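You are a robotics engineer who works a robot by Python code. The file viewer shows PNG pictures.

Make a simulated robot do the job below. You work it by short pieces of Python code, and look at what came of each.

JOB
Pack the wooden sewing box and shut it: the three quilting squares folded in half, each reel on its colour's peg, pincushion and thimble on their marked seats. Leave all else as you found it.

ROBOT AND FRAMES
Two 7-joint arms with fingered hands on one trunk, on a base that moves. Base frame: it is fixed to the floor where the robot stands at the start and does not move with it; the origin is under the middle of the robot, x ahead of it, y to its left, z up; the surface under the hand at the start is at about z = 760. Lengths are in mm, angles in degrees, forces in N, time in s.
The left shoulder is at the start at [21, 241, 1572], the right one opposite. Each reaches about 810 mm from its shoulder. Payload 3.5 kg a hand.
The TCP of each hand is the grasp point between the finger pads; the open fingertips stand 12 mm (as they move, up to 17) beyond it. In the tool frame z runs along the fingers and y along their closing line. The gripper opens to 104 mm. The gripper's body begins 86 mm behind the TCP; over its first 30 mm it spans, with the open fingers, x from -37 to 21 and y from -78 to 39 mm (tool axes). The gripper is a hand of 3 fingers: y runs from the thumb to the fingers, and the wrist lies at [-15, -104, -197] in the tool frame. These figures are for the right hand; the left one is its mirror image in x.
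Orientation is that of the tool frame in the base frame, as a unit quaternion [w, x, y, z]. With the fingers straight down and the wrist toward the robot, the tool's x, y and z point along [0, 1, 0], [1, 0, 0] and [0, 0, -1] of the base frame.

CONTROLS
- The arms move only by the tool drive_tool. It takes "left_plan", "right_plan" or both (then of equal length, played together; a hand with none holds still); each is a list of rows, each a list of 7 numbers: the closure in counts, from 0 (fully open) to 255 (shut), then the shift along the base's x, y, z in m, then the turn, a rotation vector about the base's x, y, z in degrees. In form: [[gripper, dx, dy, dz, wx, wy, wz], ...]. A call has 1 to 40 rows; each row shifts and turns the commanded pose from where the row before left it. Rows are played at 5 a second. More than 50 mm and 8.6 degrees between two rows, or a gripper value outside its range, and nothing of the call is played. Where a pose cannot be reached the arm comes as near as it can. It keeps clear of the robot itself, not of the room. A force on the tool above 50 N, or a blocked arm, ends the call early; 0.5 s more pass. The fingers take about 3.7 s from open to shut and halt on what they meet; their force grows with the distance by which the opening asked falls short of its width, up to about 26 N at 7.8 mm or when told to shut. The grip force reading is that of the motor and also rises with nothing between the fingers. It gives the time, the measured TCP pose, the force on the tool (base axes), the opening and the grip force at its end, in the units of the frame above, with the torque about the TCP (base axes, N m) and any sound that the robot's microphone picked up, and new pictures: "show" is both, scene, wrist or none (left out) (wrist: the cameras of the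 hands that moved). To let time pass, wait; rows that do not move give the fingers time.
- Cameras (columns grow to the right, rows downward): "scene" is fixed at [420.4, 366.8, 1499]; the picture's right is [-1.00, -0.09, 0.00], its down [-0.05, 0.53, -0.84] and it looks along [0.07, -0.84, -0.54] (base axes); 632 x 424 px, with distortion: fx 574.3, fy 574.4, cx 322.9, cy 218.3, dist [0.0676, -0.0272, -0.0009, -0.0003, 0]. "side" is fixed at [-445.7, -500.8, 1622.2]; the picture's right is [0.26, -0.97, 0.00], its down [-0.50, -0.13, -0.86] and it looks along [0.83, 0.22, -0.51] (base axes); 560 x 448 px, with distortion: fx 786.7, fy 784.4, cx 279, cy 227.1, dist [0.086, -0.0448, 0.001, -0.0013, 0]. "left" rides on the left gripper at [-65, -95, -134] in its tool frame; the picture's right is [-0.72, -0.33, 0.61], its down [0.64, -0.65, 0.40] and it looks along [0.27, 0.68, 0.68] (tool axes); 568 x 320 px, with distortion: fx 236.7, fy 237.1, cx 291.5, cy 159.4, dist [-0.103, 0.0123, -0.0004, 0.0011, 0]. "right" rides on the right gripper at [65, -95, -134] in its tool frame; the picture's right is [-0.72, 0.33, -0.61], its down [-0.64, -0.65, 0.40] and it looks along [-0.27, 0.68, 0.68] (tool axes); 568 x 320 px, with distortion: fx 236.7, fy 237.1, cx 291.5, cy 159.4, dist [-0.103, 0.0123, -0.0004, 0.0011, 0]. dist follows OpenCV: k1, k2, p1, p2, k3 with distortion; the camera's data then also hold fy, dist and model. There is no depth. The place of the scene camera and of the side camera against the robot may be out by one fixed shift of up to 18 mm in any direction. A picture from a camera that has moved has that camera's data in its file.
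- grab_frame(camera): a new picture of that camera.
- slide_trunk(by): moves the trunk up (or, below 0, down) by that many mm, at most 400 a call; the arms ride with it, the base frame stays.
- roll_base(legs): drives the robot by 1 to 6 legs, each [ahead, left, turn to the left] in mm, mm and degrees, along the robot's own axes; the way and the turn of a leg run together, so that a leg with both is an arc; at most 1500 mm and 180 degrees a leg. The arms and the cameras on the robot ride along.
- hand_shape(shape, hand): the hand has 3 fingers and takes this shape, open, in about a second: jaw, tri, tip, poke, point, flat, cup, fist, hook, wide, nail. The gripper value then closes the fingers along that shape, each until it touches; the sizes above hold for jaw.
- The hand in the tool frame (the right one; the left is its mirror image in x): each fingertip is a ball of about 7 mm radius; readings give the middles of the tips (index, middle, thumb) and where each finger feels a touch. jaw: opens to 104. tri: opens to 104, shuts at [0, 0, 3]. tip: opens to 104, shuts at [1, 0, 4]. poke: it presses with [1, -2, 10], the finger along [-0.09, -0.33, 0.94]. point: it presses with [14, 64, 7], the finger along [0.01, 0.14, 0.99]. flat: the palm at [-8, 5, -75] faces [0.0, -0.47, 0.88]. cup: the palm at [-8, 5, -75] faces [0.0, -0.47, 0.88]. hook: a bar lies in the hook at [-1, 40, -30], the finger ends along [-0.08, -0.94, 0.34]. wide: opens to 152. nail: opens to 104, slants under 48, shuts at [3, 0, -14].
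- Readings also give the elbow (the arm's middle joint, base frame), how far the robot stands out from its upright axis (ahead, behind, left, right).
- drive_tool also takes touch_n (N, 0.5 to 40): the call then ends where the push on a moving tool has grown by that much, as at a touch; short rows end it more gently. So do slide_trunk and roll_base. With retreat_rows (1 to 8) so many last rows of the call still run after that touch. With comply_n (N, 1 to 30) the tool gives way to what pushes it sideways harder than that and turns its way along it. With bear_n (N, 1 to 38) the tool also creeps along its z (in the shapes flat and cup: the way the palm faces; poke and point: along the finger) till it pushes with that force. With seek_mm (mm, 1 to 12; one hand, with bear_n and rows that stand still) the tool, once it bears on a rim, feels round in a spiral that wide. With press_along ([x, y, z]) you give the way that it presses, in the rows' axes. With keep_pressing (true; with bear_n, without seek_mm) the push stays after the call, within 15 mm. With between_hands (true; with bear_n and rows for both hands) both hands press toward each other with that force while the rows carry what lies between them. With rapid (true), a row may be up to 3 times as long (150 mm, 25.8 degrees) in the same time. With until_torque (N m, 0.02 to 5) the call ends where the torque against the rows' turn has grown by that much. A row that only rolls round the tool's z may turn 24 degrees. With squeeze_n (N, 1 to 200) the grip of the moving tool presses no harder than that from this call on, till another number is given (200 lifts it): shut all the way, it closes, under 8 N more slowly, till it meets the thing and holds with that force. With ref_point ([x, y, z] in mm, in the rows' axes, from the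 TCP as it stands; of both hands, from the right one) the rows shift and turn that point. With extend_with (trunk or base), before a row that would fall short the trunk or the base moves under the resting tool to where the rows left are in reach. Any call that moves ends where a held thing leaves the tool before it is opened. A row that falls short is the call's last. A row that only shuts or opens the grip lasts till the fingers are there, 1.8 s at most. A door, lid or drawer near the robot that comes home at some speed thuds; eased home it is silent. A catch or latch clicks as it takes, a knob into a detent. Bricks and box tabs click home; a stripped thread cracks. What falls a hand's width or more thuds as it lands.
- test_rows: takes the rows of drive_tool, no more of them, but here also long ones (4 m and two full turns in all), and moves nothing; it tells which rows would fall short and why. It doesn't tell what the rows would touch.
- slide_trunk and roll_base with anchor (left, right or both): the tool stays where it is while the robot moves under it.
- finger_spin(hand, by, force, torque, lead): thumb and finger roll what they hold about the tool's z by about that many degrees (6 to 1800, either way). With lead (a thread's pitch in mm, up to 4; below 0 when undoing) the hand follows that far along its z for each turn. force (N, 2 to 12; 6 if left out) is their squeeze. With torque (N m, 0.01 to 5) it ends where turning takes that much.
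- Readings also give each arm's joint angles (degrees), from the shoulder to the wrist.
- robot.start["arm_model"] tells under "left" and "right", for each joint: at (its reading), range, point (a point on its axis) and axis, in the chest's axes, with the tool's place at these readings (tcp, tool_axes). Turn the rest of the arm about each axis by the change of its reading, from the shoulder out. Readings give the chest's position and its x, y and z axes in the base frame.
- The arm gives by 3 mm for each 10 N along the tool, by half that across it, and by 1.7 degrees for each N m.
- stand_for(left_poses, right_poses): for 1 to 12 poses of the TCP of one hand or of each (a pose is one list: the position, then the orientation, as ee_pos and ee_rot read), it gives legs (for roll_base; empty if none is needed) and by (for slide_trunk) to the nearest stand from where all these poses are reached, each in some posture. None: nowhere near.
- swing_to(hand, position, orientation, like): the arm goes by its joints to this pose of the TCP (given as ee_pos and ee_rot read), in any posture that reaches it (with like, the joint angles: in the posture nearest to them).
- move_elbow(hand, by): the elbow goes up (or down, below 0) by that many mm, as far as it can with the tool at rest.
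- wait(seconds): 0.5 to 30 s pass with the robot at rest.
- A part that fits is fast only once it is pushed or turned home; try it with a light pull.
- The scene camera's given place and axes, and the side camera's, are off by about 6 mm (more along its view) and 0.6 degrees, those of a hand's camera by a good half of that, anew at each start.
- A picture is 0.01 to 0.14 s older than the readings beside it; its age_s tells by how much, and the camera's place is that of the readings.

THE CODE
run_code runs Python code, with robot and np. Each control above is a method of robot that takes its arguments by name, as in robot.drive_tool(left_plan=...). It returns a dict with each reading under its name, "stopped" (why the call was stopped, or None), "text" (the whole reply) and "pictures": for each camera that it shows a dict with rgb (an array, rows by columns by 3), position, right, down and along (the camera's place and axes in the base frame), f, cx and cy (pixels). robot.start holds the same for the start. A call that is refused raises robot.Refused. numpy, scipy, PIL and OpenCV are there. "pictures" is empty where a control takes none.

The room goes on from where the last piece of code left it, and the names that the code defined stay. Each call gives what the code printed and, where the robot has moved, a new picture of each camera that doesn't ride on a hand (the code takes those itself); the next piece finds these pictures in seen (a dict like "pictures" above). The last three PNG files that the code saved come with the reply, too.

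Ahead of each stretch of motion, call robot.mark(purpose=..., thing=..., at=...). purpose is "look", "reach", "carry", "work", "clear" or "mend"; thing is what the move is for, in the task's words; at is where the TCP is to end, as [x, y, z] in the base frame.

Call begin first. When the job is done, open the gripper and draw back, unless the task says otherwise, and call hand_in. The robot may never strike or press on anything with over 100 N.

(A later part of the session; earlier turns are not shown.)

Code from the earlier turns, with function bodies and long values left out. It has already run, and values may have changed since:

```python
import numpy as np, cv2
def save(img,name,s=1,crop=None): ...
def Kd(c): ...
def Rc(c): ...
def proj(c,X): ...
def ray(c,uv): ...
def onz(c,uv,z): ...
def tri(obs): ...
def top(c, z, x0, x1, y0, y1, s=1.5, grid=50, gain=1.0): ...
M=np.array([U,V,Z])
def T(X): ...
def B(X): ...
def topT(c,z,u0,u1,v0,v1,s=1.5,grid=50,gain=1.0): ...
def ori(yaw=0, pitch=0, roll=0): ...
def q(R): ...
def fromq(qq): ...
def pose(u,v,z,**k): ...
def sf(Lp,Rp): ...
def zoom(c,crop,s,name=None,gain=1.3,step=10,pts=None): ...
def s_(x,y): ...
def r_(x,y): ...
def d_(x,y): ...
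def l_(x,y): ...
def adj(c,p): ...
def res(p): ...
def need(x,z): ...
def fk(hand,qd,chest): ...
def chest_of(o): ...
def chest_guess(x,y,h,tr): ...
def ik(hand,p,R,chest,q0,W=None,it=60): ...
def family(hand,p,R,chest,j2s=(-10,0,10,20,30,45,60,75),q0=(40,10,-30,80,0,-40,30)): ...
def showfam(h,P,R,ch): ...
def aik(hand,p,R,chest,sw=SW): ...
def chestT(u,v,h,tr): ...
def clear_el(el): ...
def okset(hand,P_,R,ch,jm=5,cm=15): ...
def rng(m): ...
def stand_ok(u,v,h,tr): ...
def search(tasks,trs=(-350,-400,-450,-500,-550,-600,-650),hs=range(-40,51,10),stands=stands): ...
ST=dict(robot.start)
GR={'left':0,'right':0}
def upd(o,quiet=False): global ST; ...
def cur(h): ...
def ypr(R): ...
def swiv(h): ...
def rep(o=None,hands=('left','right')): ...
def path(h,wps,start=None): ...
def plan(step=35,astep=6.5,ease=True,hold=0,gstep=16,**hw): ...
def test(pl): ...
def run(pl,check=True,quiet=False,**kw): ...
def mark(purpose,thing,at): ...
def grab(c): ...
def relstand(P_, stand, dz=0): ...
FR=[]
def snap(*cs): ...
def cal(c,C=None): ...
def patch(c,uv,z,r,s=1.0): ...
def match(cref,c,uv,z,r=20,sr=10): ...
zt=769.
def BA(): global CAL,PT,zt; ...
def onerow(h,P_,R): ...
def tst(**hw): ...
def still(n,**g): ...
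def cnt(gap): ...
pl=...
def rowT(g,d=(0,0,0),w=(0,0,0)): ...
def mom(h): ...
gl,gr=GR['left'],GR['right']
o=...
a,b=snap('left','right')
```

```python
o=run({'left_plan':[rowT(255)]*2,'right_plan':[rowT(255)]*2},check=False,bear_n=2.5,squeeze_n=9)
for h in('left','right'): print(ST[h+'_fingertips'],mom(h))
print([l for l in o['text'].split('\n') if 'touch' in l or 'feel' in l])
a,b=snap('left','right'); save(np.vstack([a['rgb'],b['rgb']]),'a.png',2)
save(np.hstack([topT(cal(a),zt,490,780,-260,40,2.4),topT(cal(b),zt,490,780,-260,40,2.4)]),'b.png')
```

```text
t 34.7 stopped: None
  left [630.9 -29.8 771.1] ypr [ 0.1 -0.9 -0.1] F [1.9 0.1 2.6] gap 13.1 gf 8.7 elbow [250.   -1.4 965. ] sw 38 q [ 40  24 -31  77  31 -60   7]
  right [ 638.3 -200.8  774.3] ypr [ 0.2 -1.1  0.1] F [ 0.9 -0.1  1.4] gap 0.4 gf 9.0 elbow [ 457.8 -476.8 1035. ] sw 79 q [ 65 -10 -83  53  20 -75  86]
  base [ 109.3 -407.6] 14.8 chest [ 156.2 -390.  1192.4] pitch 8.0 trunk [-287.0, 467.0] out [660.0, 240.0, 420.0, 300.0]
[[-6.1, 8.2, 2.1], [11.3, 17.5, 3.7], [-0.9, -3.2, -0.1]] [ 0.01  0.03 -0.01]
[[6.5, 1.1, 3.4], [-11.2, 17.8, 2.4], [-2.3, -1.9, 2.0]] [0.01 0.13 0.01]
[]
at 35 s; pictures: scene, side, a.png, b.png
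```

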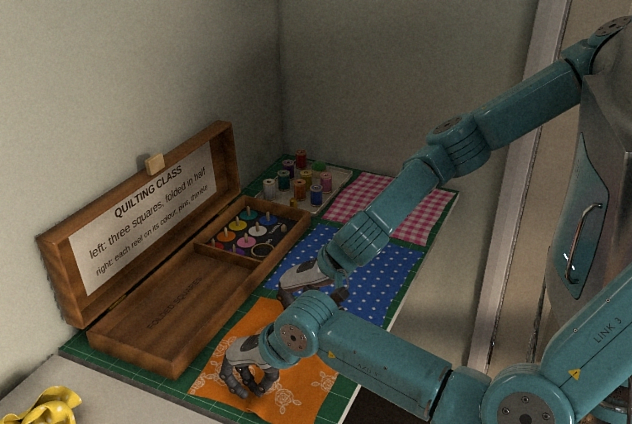

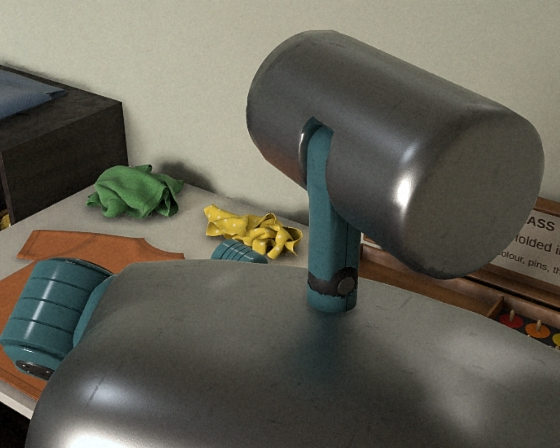

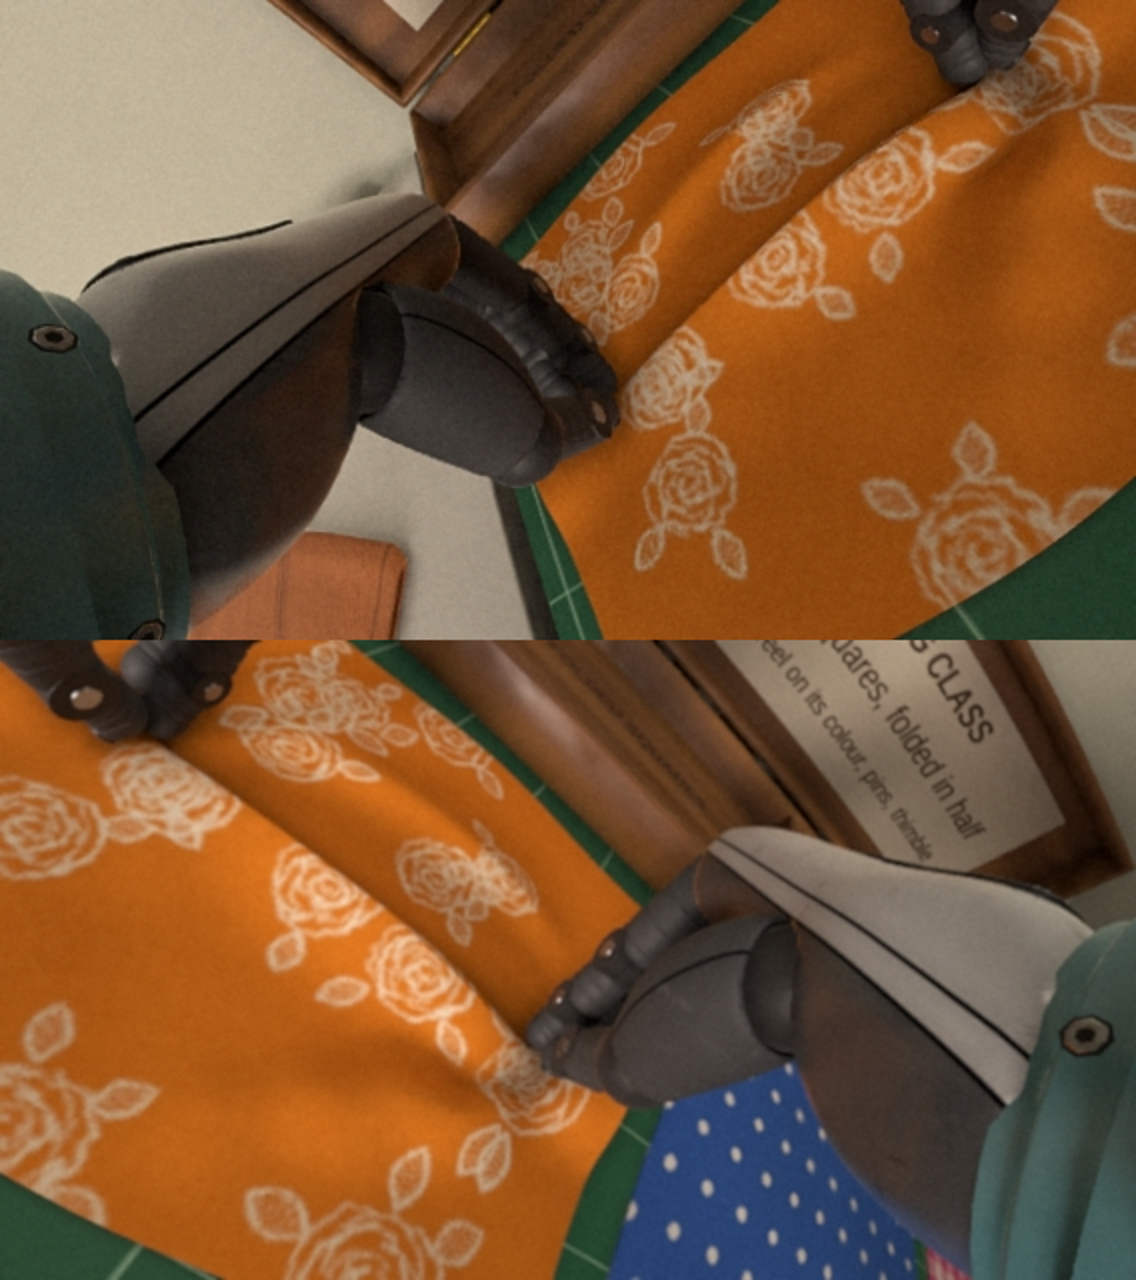

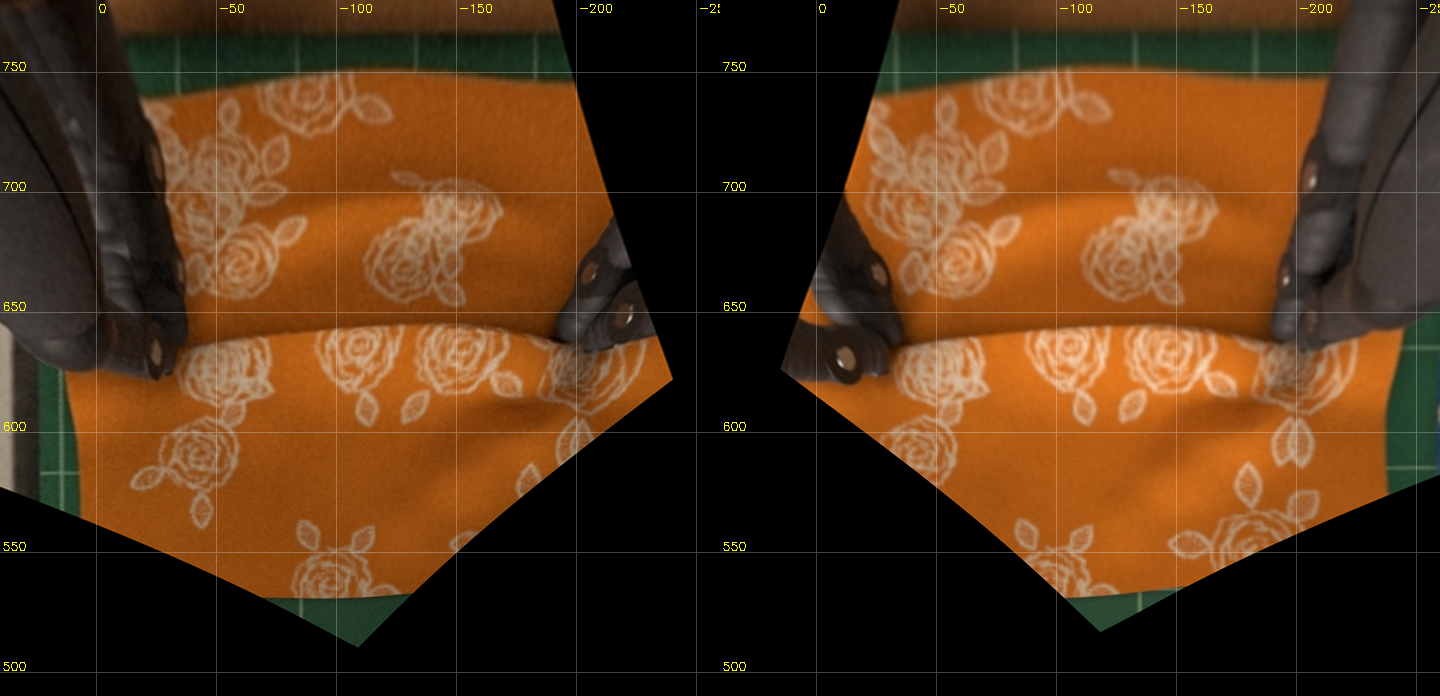

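```python
mark('carry','orange quilting square',[634,-114,800])
o=run({'left_plan':[rowT(255,(0,0,5))]*5,'right_plan':[rowT(255,(-1,0,4.5))]*5},check=False)
for h in('left','right'): print(ST[h+'_fingertips'],mom(h))
a,b=snap('left','right'); save(np.vstack([a['rgb'],b['rgb']]),'a.png',2)
```

```text
t 35.8 stopped: stopped in row 4 (left hand): the held thing left the tool; the commanded pose is now the measured one
  left [630.6 -29.9 786.4] ypr [ 0.1 -1.1 -0.1] F [ 0.  -0.4  0.2] gap 5.9 gf 0.0 elbow [250.8   2.2 968. ] sw 38 q [ 41  25 -30  79  31 -63   8]
  right [ 634.4 -201.   789. ] ypr [ 0.2 -1.   0.1] F [ 0.3 -0.3  0.2] gap 0.0 gf 9.2 elbow [ 467.5 -482.8 1045. ] sw 83 q [ 68  -8 -86  57  24 -78  88]
  base [ 109.3 -407.6] 14.8 chest [ 156.2 -389.9 1192.4] pitch 8.0 trunk [-286.0, 468.0] out [660.0, 240.0, 430.0, 300.0]
[[-5.4, 10.6, 3.9], [10.6, 13.7, 4.4], [0.2, -7.4, 3.0]] [ 0.05 -0.    0.01]
[[5.9, -1.9, 2.5], [-10.8, 15.6, 2.9], [-3.2, -1.9, 1.4]] [0.06 0.04 0.02]
at 36 s; pictures: scene, side, a.png
```

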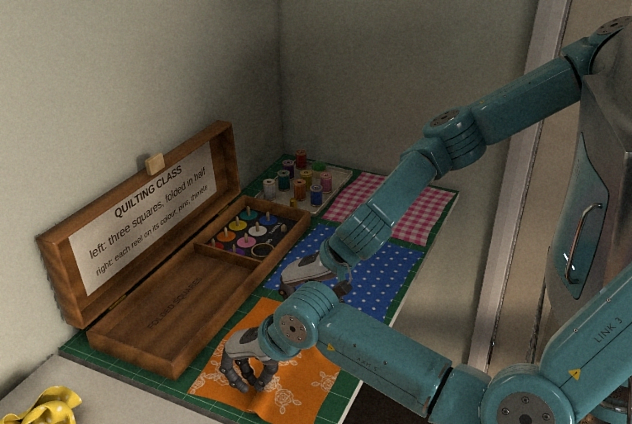

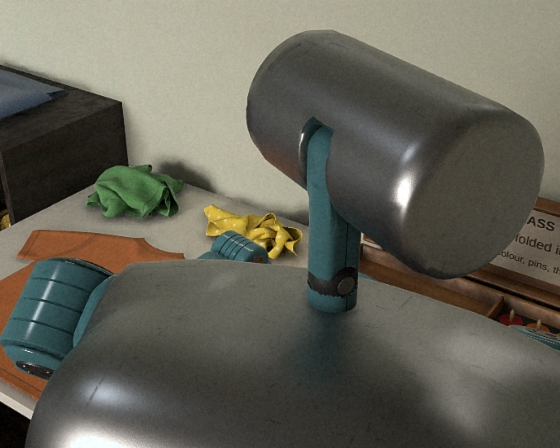

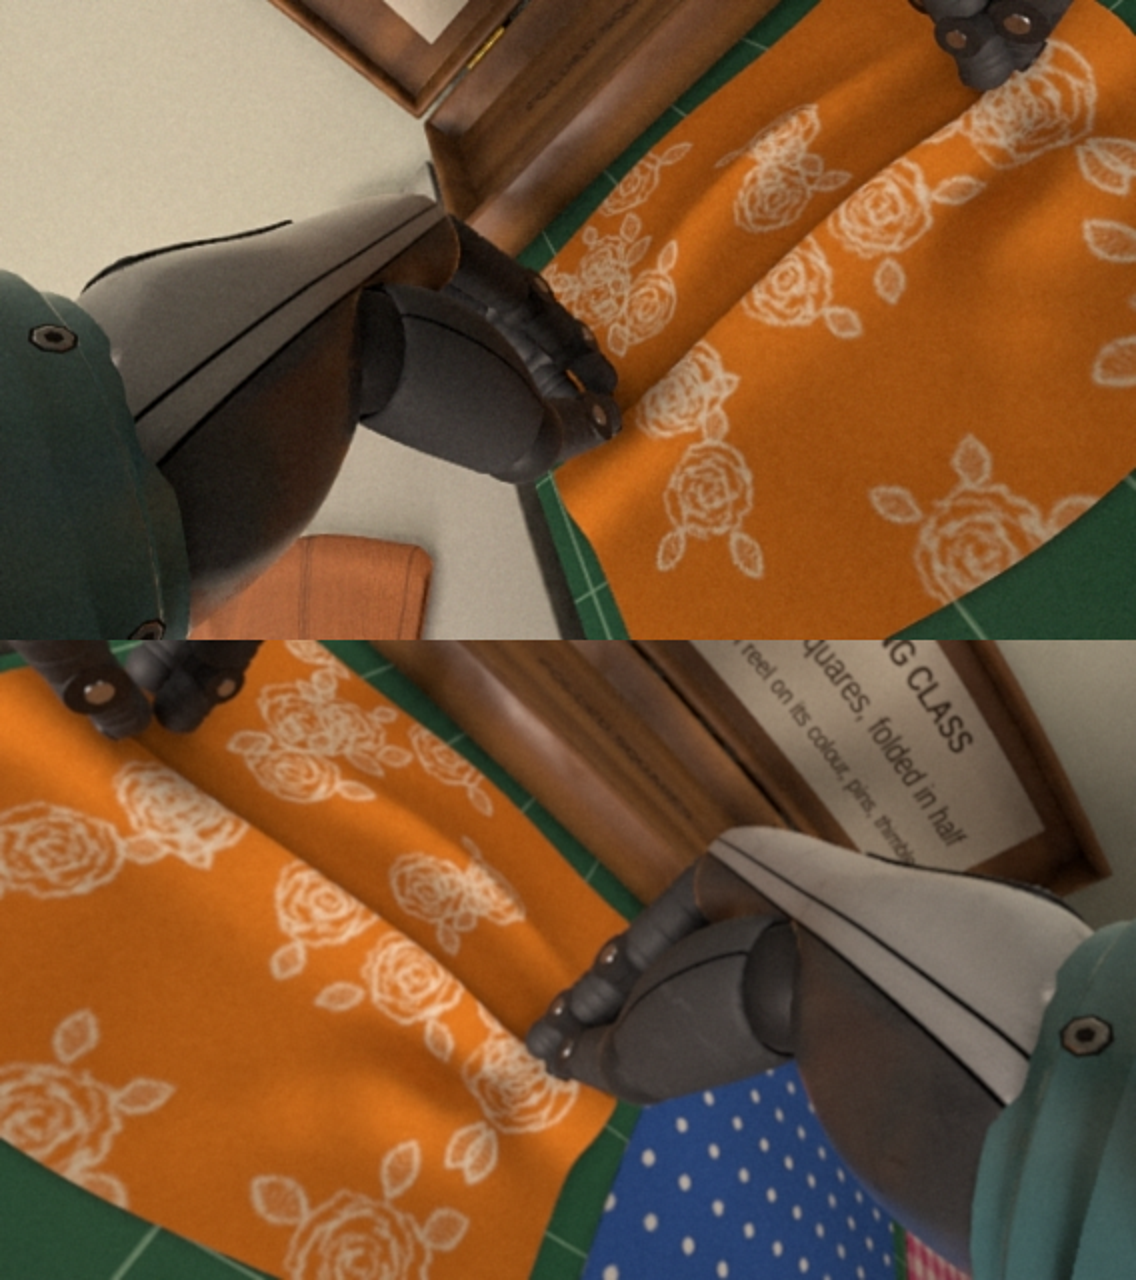

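```python
pa,pb=FR[-4],FR[-3]
def st(a,b,p,q_): 
    X,e=tri([(cal(a),l_(*p)),(cal(b),l_(q_[0],q_[1]-640))]); return T(X),e
print('before',st(pa,pb,(1030,85),(530,1083)),st(pa,pb,(882,180),(420,972)),st(pa,pb,(775,262),(318,890)),st(pa,pb,(665,378),(160,790)))
print('after',st(a,b,(1025,115),(520,1083)),st(a,b,(880,210),(410,978)),st(a,b,(787,283),(318,903)),st(a,b,(680,390),(170,808)))
save(np.vstack([np.hstack([zoom(x,(440,0,568,100),5.5,gain=1.8),zoom(y,(220,150,348,250),5.5,gain=1.8)]) for x,y in((pa,pb),(a,b))]),'a.png')
save(np.vstack([np.hstack([zoom(x,(240,150,368,250),5.5,gain=1.8),zoom(y,(10,0,138,100),5.5,gain=1.8)]) for x,y in((pa,pb),(a,b))]),'b.png')
save(zoom(seen['scene'],(170,270,400,424),6,gain=1.5),'c.png')
```

```text
before (array([ 623.8, -200.5,  765.6]), [array([-1.4, -0.8]), array([-0.6,  1.2])]) (array([ 624.6, -145.9,  777.5]), [array([-1.1, -0.8]), array([-0.6,  1.1])]) (array([ 625.2, -107.4,  777.9]), [array([0.4, 0.3]), array([ 0.3, -0.5])]) (array([617.7, -58.2, 777.2]), [array([0.9, 0.7]), array([ 0.6, -1.1])])
after (array([ 626.7, -203.8,  762.9]), [array([-0.9, -0.6]), array([-0.5,  0.8])]) (array([ 627.3, -145.2,  774.6]), [array([-0.2, -0.2]), array([-0.1,  0.2])]) (array([ 625.6, -107.2,  778.5]), [array([0.2, 0.2]), array([ 0.2, -0.3])]) (array([617.9, -57.2, 779.6]), [array([0.8, 0.7]), array([ 0.7, -1. ])])
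at 36 s; pictures: a.png, b.png, c.png
```

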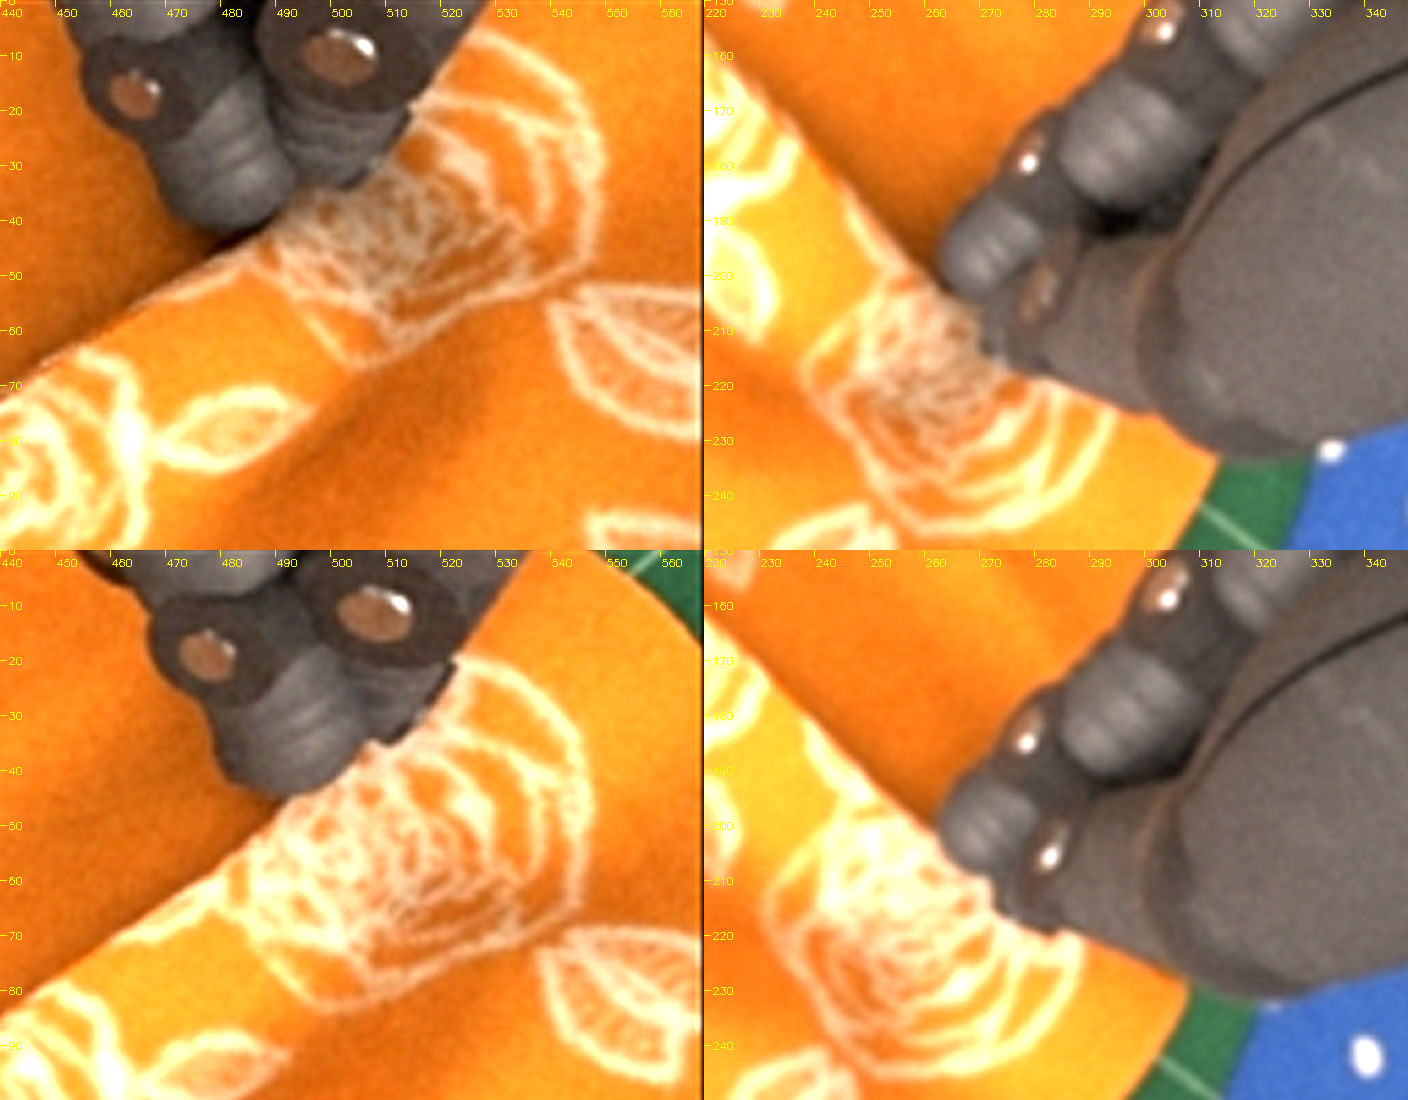

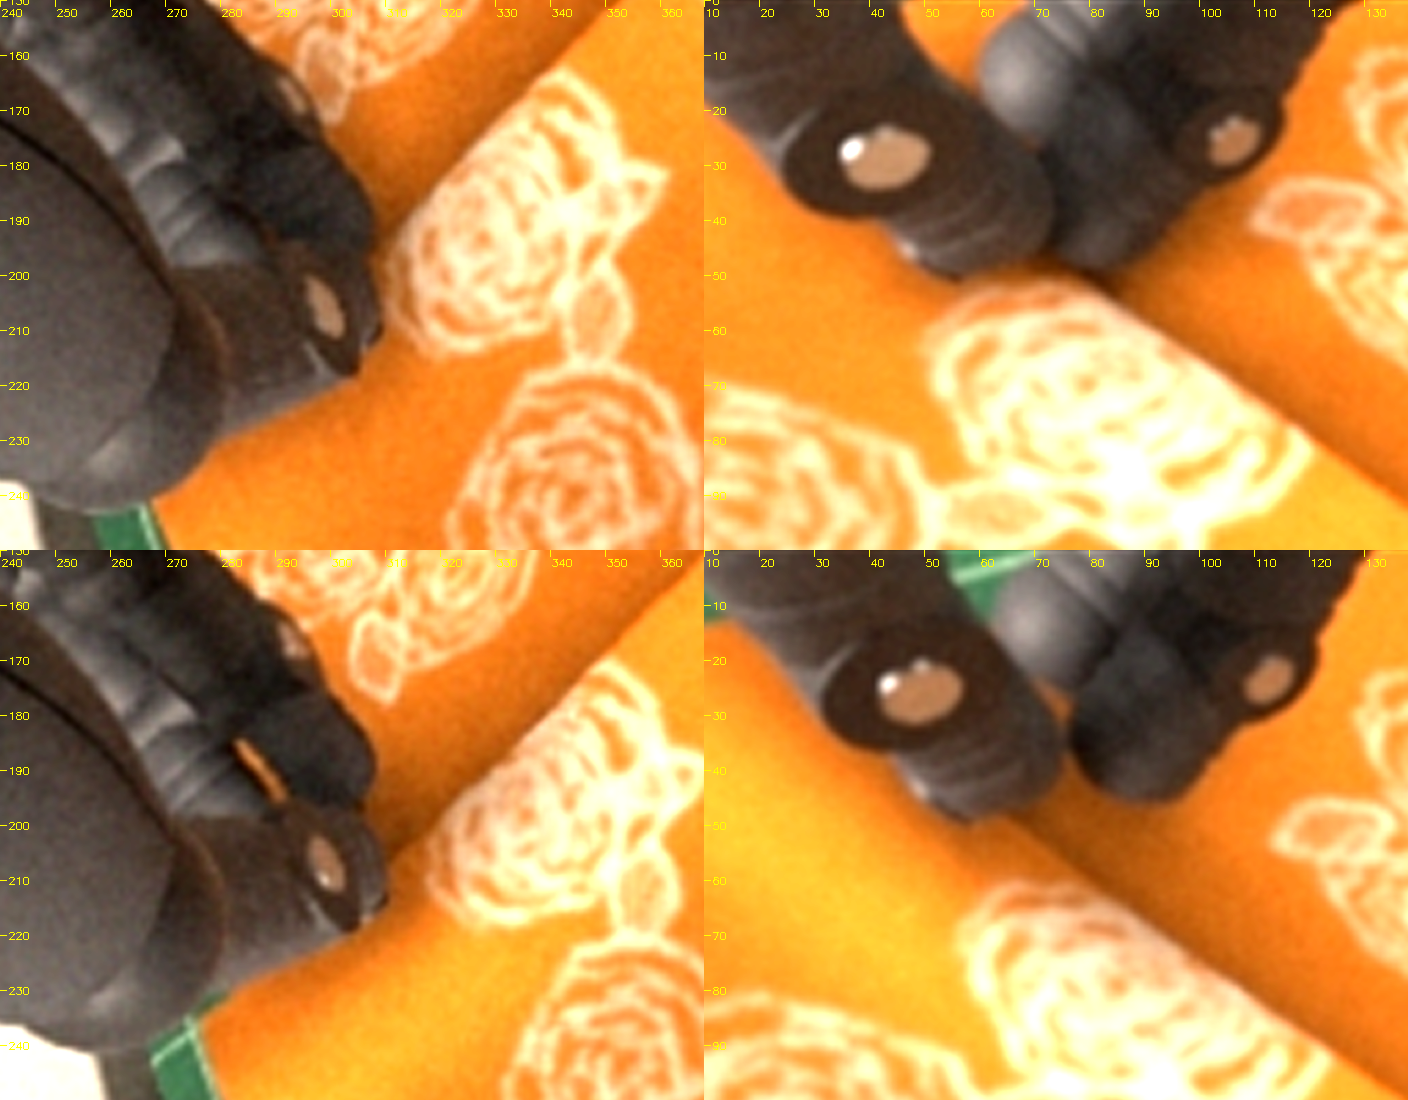

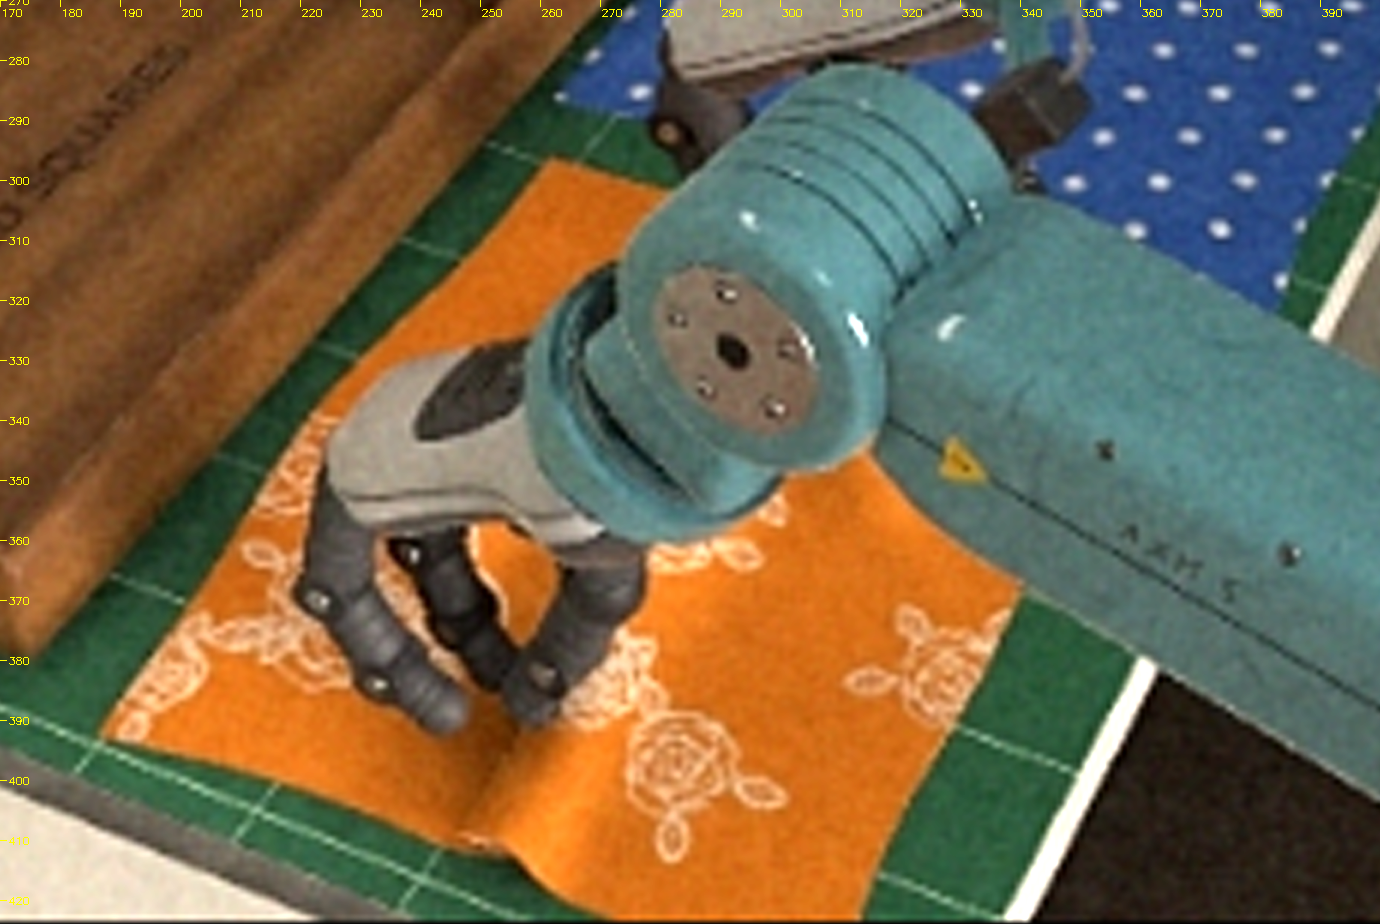

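```python
mark('mend','orange quilting square',[622,-114,773])
g=cnt(41)
pl=plan(left=[([635,-29,788],ori(pitch=-2),cnt(30)),([638,-29,783],ori(pitch=-3),g),([638,-29,776],ori(pitch=-3),g)],
        right=[([642,-201,789],ori(pitch=-2),cnt(30)),([647,-201,783],ori(pitch=-3),g),([647,-201,776],ori(pitch=-3),g)],gstep=16,step=8,hold=1)
o=run(pl,check=False,squeeze_n=200)
o=run(still(3,left=g,right=g),check=False,bear_n=5)
for h in('left','right'): print(ST[h+'_fingertips'],mom(h))
o=run({'left_plan':[rowT(g,(-17/5,0,0))]*5,'right_plan':[rowT(g,(-25/5,0,0))]*5},check=False,bear_n=5)
for h in('left','right'): print(ST[h+'_fingertips'],mom(h))
def look2(u0=490,u1=780,v0=-260,v1=40):
    a,b=snap('left','right'); save(np.vstack([a['rgb'],b['rgb']]),'a.png',2)
    save(np.hstack([topT(cal(a),zt,u0,u1,v0,v1,2.4),topT(cal(b),zt,u0,u1,v0,v1,2.4)]),'b.png'); return a,b
a,b=look2()
save(zoom(snap('scene'),(170,270,400,424),5,gain=1.5),'c.png')
```

```text
t 38.0 stopped: None
  left [637.9 -29.4 776.1] ypr [ 0.1 -3.  -0.1] F [ 0.1 -0.2  0.4] gap 41.0 gf 0.1 elbow [264.   -4.7 973. ] sw 38 q [ 43  23 -31  74  32 -62   6]
  right [ 646.9 -201.3  775.7] ypr [ 0.3 -2.7 -0.2] F [0.1 0.  0.4] gap 42.3 gf 0.0 elbow [ 461.5 -472.2 1046. ] sw 82 q [ 68 -10 -84  49  26 -73  84]
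  base [ 109.3 -407.6] 14.8 chest [ 156.3 -389.9 1192.4] pitch 8.0 trunk [-286.0, 468.0] out [680.0, 240.0, 420.0, 300.0]
t 39.1 stopped: None
  left [638.4 -29.6 773.3] ypr [ 0.3 -2.6 -0.1] F [ 0.3 -0.1  5. ] gap 42.7 gf 0.0 elbow [263.4  -6.  972. ] sw 38 q [ 43  23 -31  73  32 -61   6]
  right [ 647.3 -201.1  773.6] ypr [ 0.3 -2.7  0.1] F [-0.3 -1.2  5.5] gap 43.4 gf 0.0 elbow [ 460.2 -471.6 1045. ] sw 82 q [ 68 -10 -84  48  25 -72  84]
  base [ 109.3 -407.6] 14.8 chest [ 155.6 -390.3 1192.5] pitch 7.9 trunk [-286.0, 468.0] out [680.0, 240.0, 420.0, 300.0]
[[-5.9, 26.4, 3.7], [11.9, 27.6, 4.2], [1.5, -31.0, 2.6]] [ 0.07 -0.03  0.07]
[[5.9, 28.3, 4.7], [-11.2, 27.8, 3.7], [-0.2, -29.3, 3.3]] [ 0.   -0.12 -0.01]
t 40.8 stopped: None
  left [622.  -29.3 773.3] ypr [ 0.1 -2.5 -0.1] F [ 1.7 -0.1  3.7] gap 43.0 gf 0.0 elbow [247.1   0.8 966. ] sw 38 q [ 40  25 -30  78  31 -62   8]
  right [ 622.4 -201.1  773.8] ypr [ 0.1 -2.7 -0.1] F [2.  0.3 3.3] gap 44.3 gf 0.1 elbow [ 460.5 -481.1 1036. ] sw 81 q [ 66  -9 -85  56  23 -77  88]
  base [ 109.3 -407.6] 14.8 chest [ 155.9 -390.  1192.4] pitch 7.9 trunk [-286.0, 468.0] out [660.0, 240.0, 430.0, 300.0]
[[-5.8, 28.7, 4.3], [11.0, 24.1, 3.6], [1.5, -31.0, 2.6]] [ 0.03 -0.02  0.02]
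[[5.5, 28.9, 4.8], [-11.2, 27.8, 3.7], [-0.2, -29.3, 3.3]] [ 0.   -0.04  0.01]
at 41 s; pictures: scene, side, a.png, b.png, c.png
```

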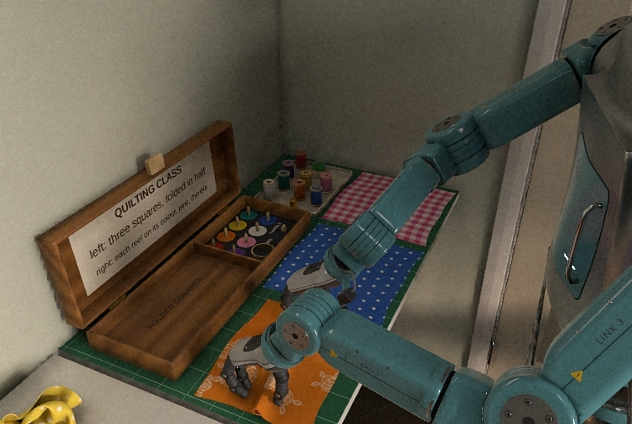

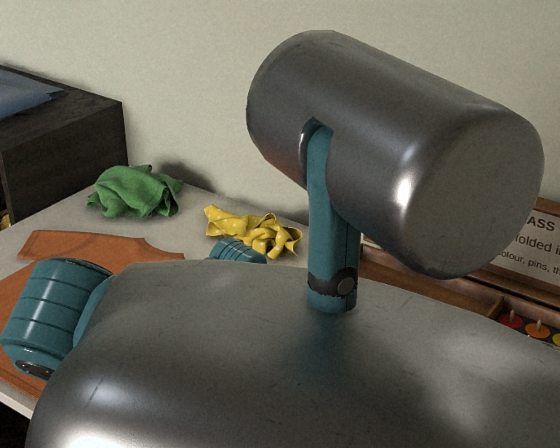

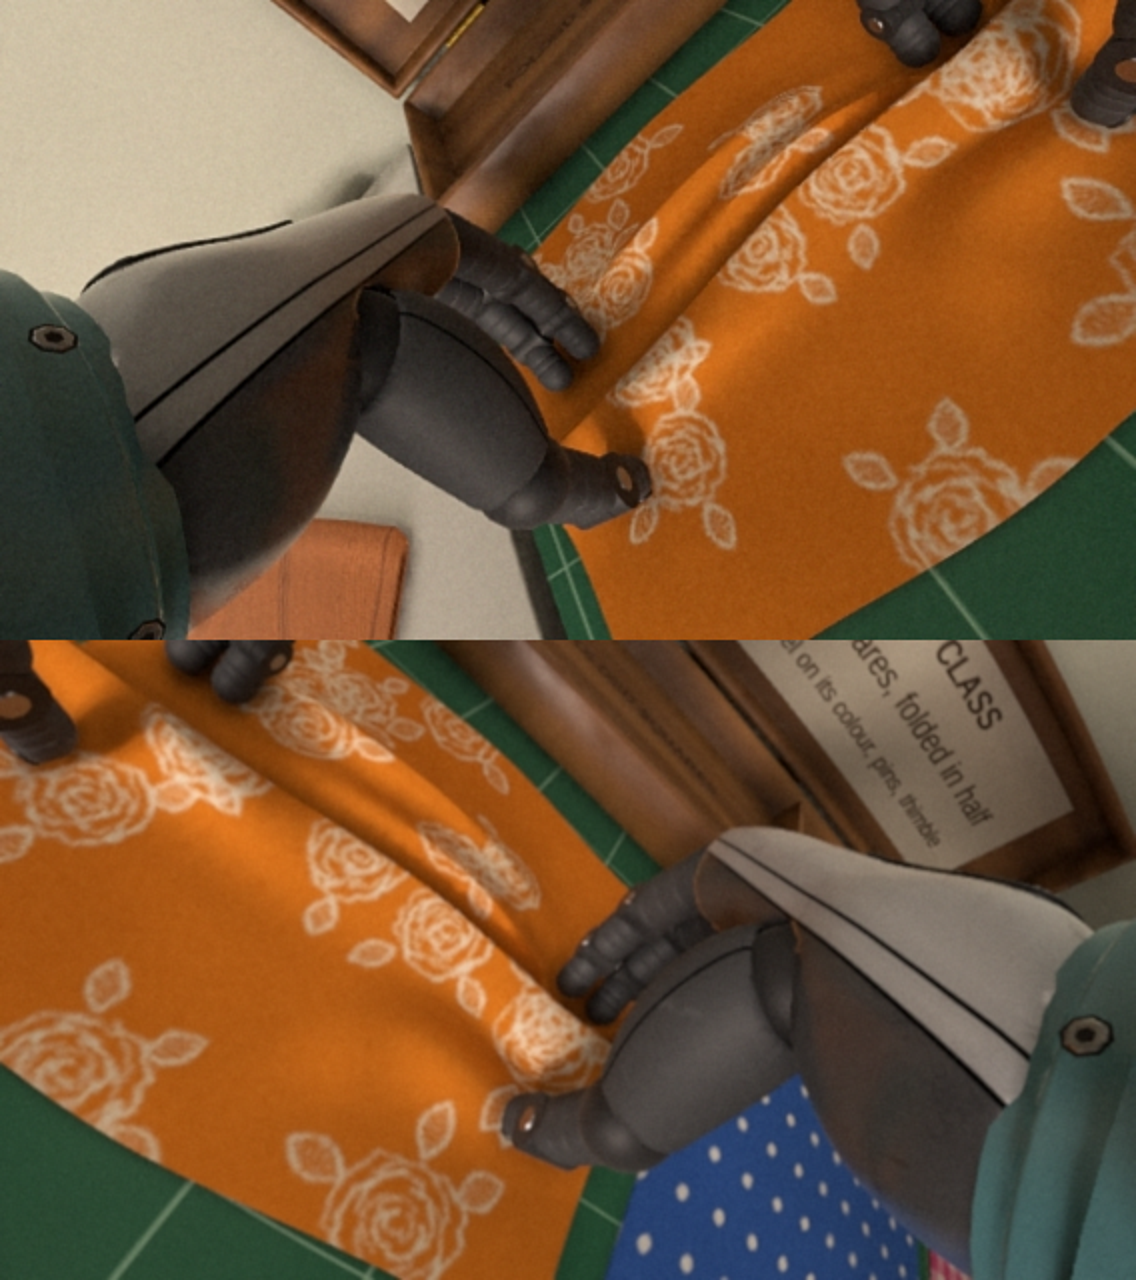

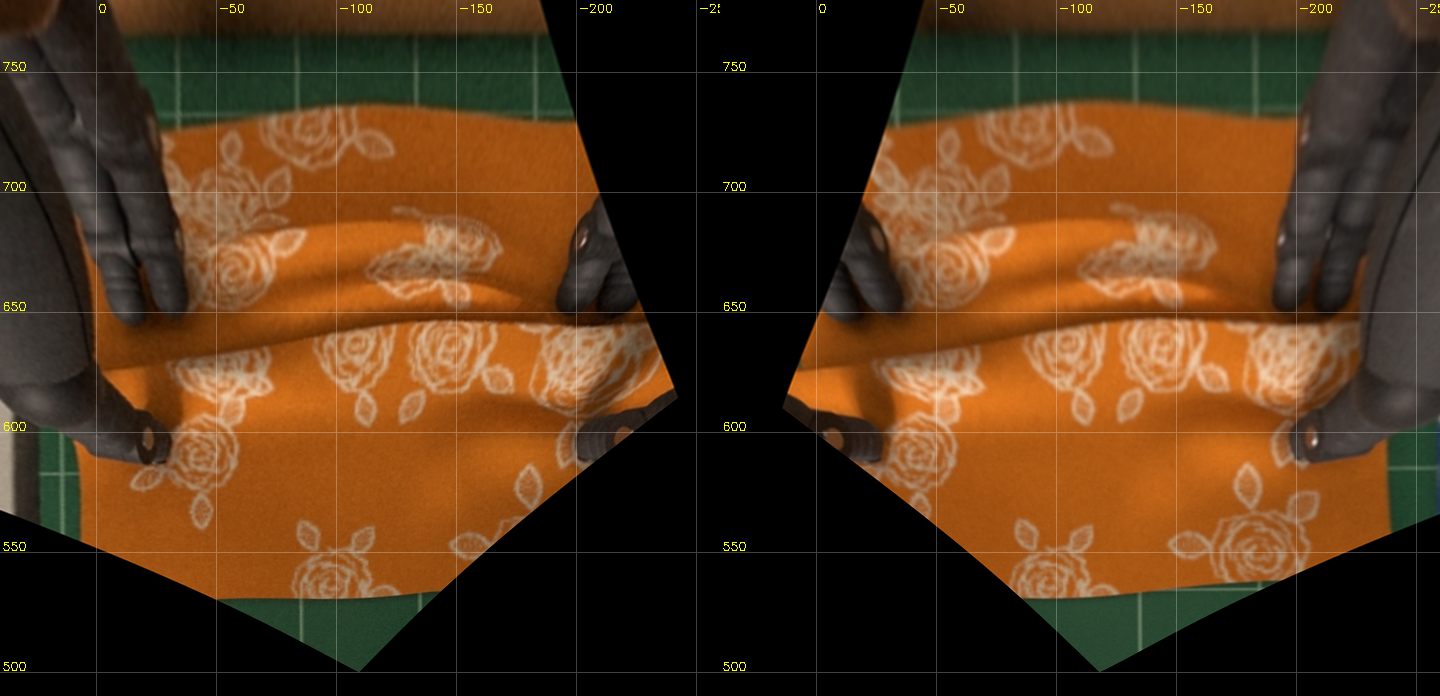

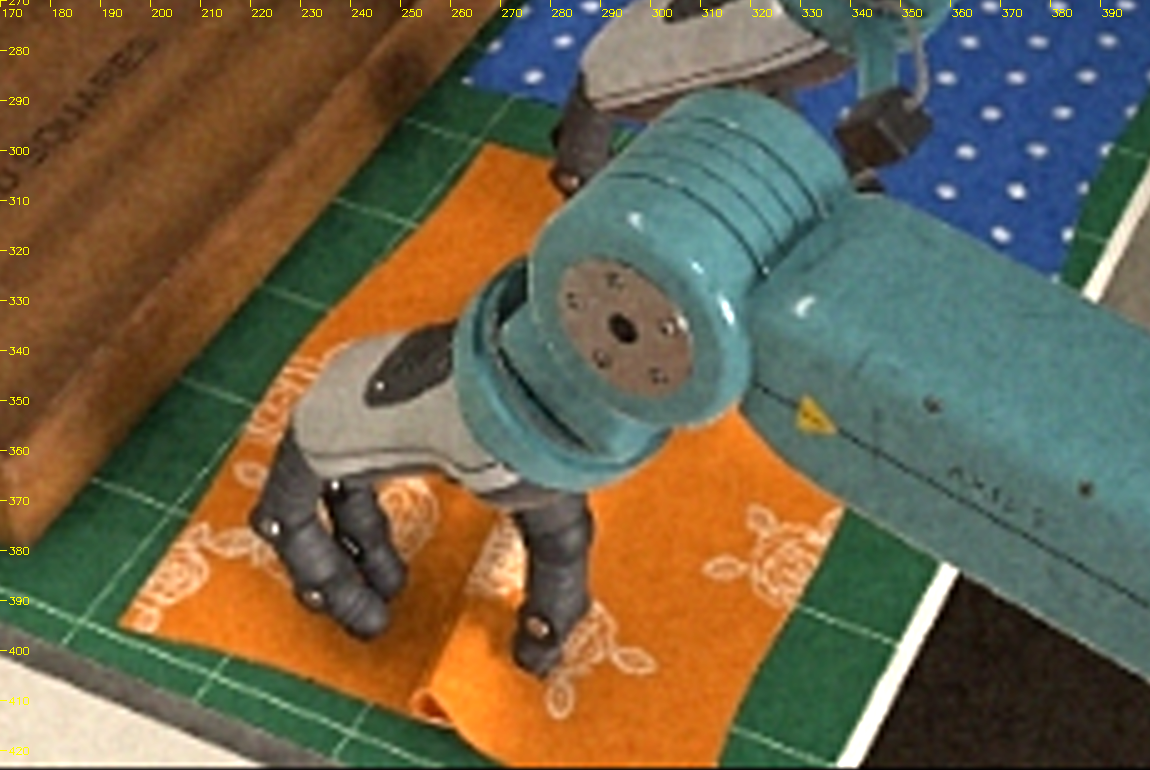

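```python
mark('work','orange quilting square',[638,-114,772])
gl=gr=g
o=run({'left_plan':[rowT(g,(2,0,5),(0,-1,0)),rowT(g,(9,0,0),(0,-1.5,0)),rowT(g,(2,0,-3),(0,-.8,0))],
       'right_plan':[rowT(g,(3,0,5),(0,-1,0)),rowT(g,(13,0,0),(0,-1.5,0)),rowT(g,(3,0,-3),(0,-.8,0))]},check=False)
o=run(still(3,left=g,right=g),check=False,bear_n=6)
for h in('left','right'): print(ST[h+'_fingertips'],mom(h))
o=run(still(2,left=255,right=255),check=False,bear_n=6)
for h in('left','right'): print(ST[h+'_fingertips'],mom(h))
a,b=look2()
save(zoom(snap('scene'),(170,270,400,424),5,gain=1.5),'c.png')
```

```text
t 41.8 stopped: None
  left [633.7 -29.2 773.3] ypr [ 0.1  0.3 -0.1] F [-0.5  0.   0.6] gap 43.4 gf 0.1 elbow [249.1  -1.7 964. ] sw 38 q [ 40  24 -30  77  31 -59   7]
  right [ 640.7 -201.3  774.7] ypr [ 0.1  0.1 -0.1] F [ 0.1 -0.2  0.3] gap 43.6 gf 0.1 elbow [ 460.1 -477.  1039. ] sw 82 q [ 67  -9 -86  53  21 -75  88]
  base [ 109.3 -407.6] 14.8 chest [ 156.1 -389.8 1192.4] pitch 8.0 trunk [-286.0, 468.0] out [670.0, 240.0, 420.0, 300.0]
t 43.0 stopped: None
  left [634.  -29.2 772.3] ypr [ 0.1  0.3 -0. ] F [-1.5  0.1  7. ] gap 43.7 gf 0.1 elbow [249.4  -2.6 965. ] sw 38 q [ 40  24 -30  76  30 -59   7]
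  right [ 640.3 -201.3  772.6] ypr [ 0.2  0.1 -0.1] F [ 0.  -2.1  8.3] gap 41.9 gf 0.1 elbow [ 458.4 -475.5 1038. ] sw 82 q [ 66 -10 -85  52  21 -74  88]
  base [ 109.3 -407.6] 14.8 chest [ 155.2 -390.5 1192.5] pitch 7.9 trunk [-286.0, 468.0] out [670.0, 240.0, 420.0, 300.0]
[[-5.5, 27.7, 3.7], [11.4, 28.3, 3.4], [1.5, -31.0, 2.6]] [0.03 0.14 0.03]
[[6.5, 28.2, 3.4], [-11.2, 27.8, 3.7], [-0.2, -29.3, 3.3]] [0.08 0.23 0.07]
t 46.1 stopped: None
  left [633.5 -28.7 772.6] ypr [ 0.1  0.4 -0. ] F [-2.2  0.8  7.1] gap 1.3 gf 26.3 elbow [249.1  -1.7 964. ] sw 38 q [ 40  24 -30  77  31 -58   7]
  right [ 639.9 -200.1  773.5] ypr [0.2 0.2 0. ] F [0.4 0.  6.7] gap 4.3 gf 25.7 elbow [ 458.4 -475.5 1038. ] sw 82 q [ 66 -10 -85  52  21 -74  88]
  base [ 109.3 -407.6] 14.8 chest [ 155.2 -390.2 1192.5] pitch 7.9 trunk [-286.0, 468.0] out [650.0, 240.0, 420.0, 300.0]
[[-6.1, -2.6, 2.0], [10.5, -2.1, -1.4], [-1.0, -14.9, 1.7]] [-0.02  0.1   0.  ]
[[6.3, 1.5, 3.8], [-11.0, 11.7, 1.5], [-3.7, -8.7, 1.3]] [0.08 0.1  0.09]
at 46 s; pictures: scene, side, a.png, b.png, c.png
```

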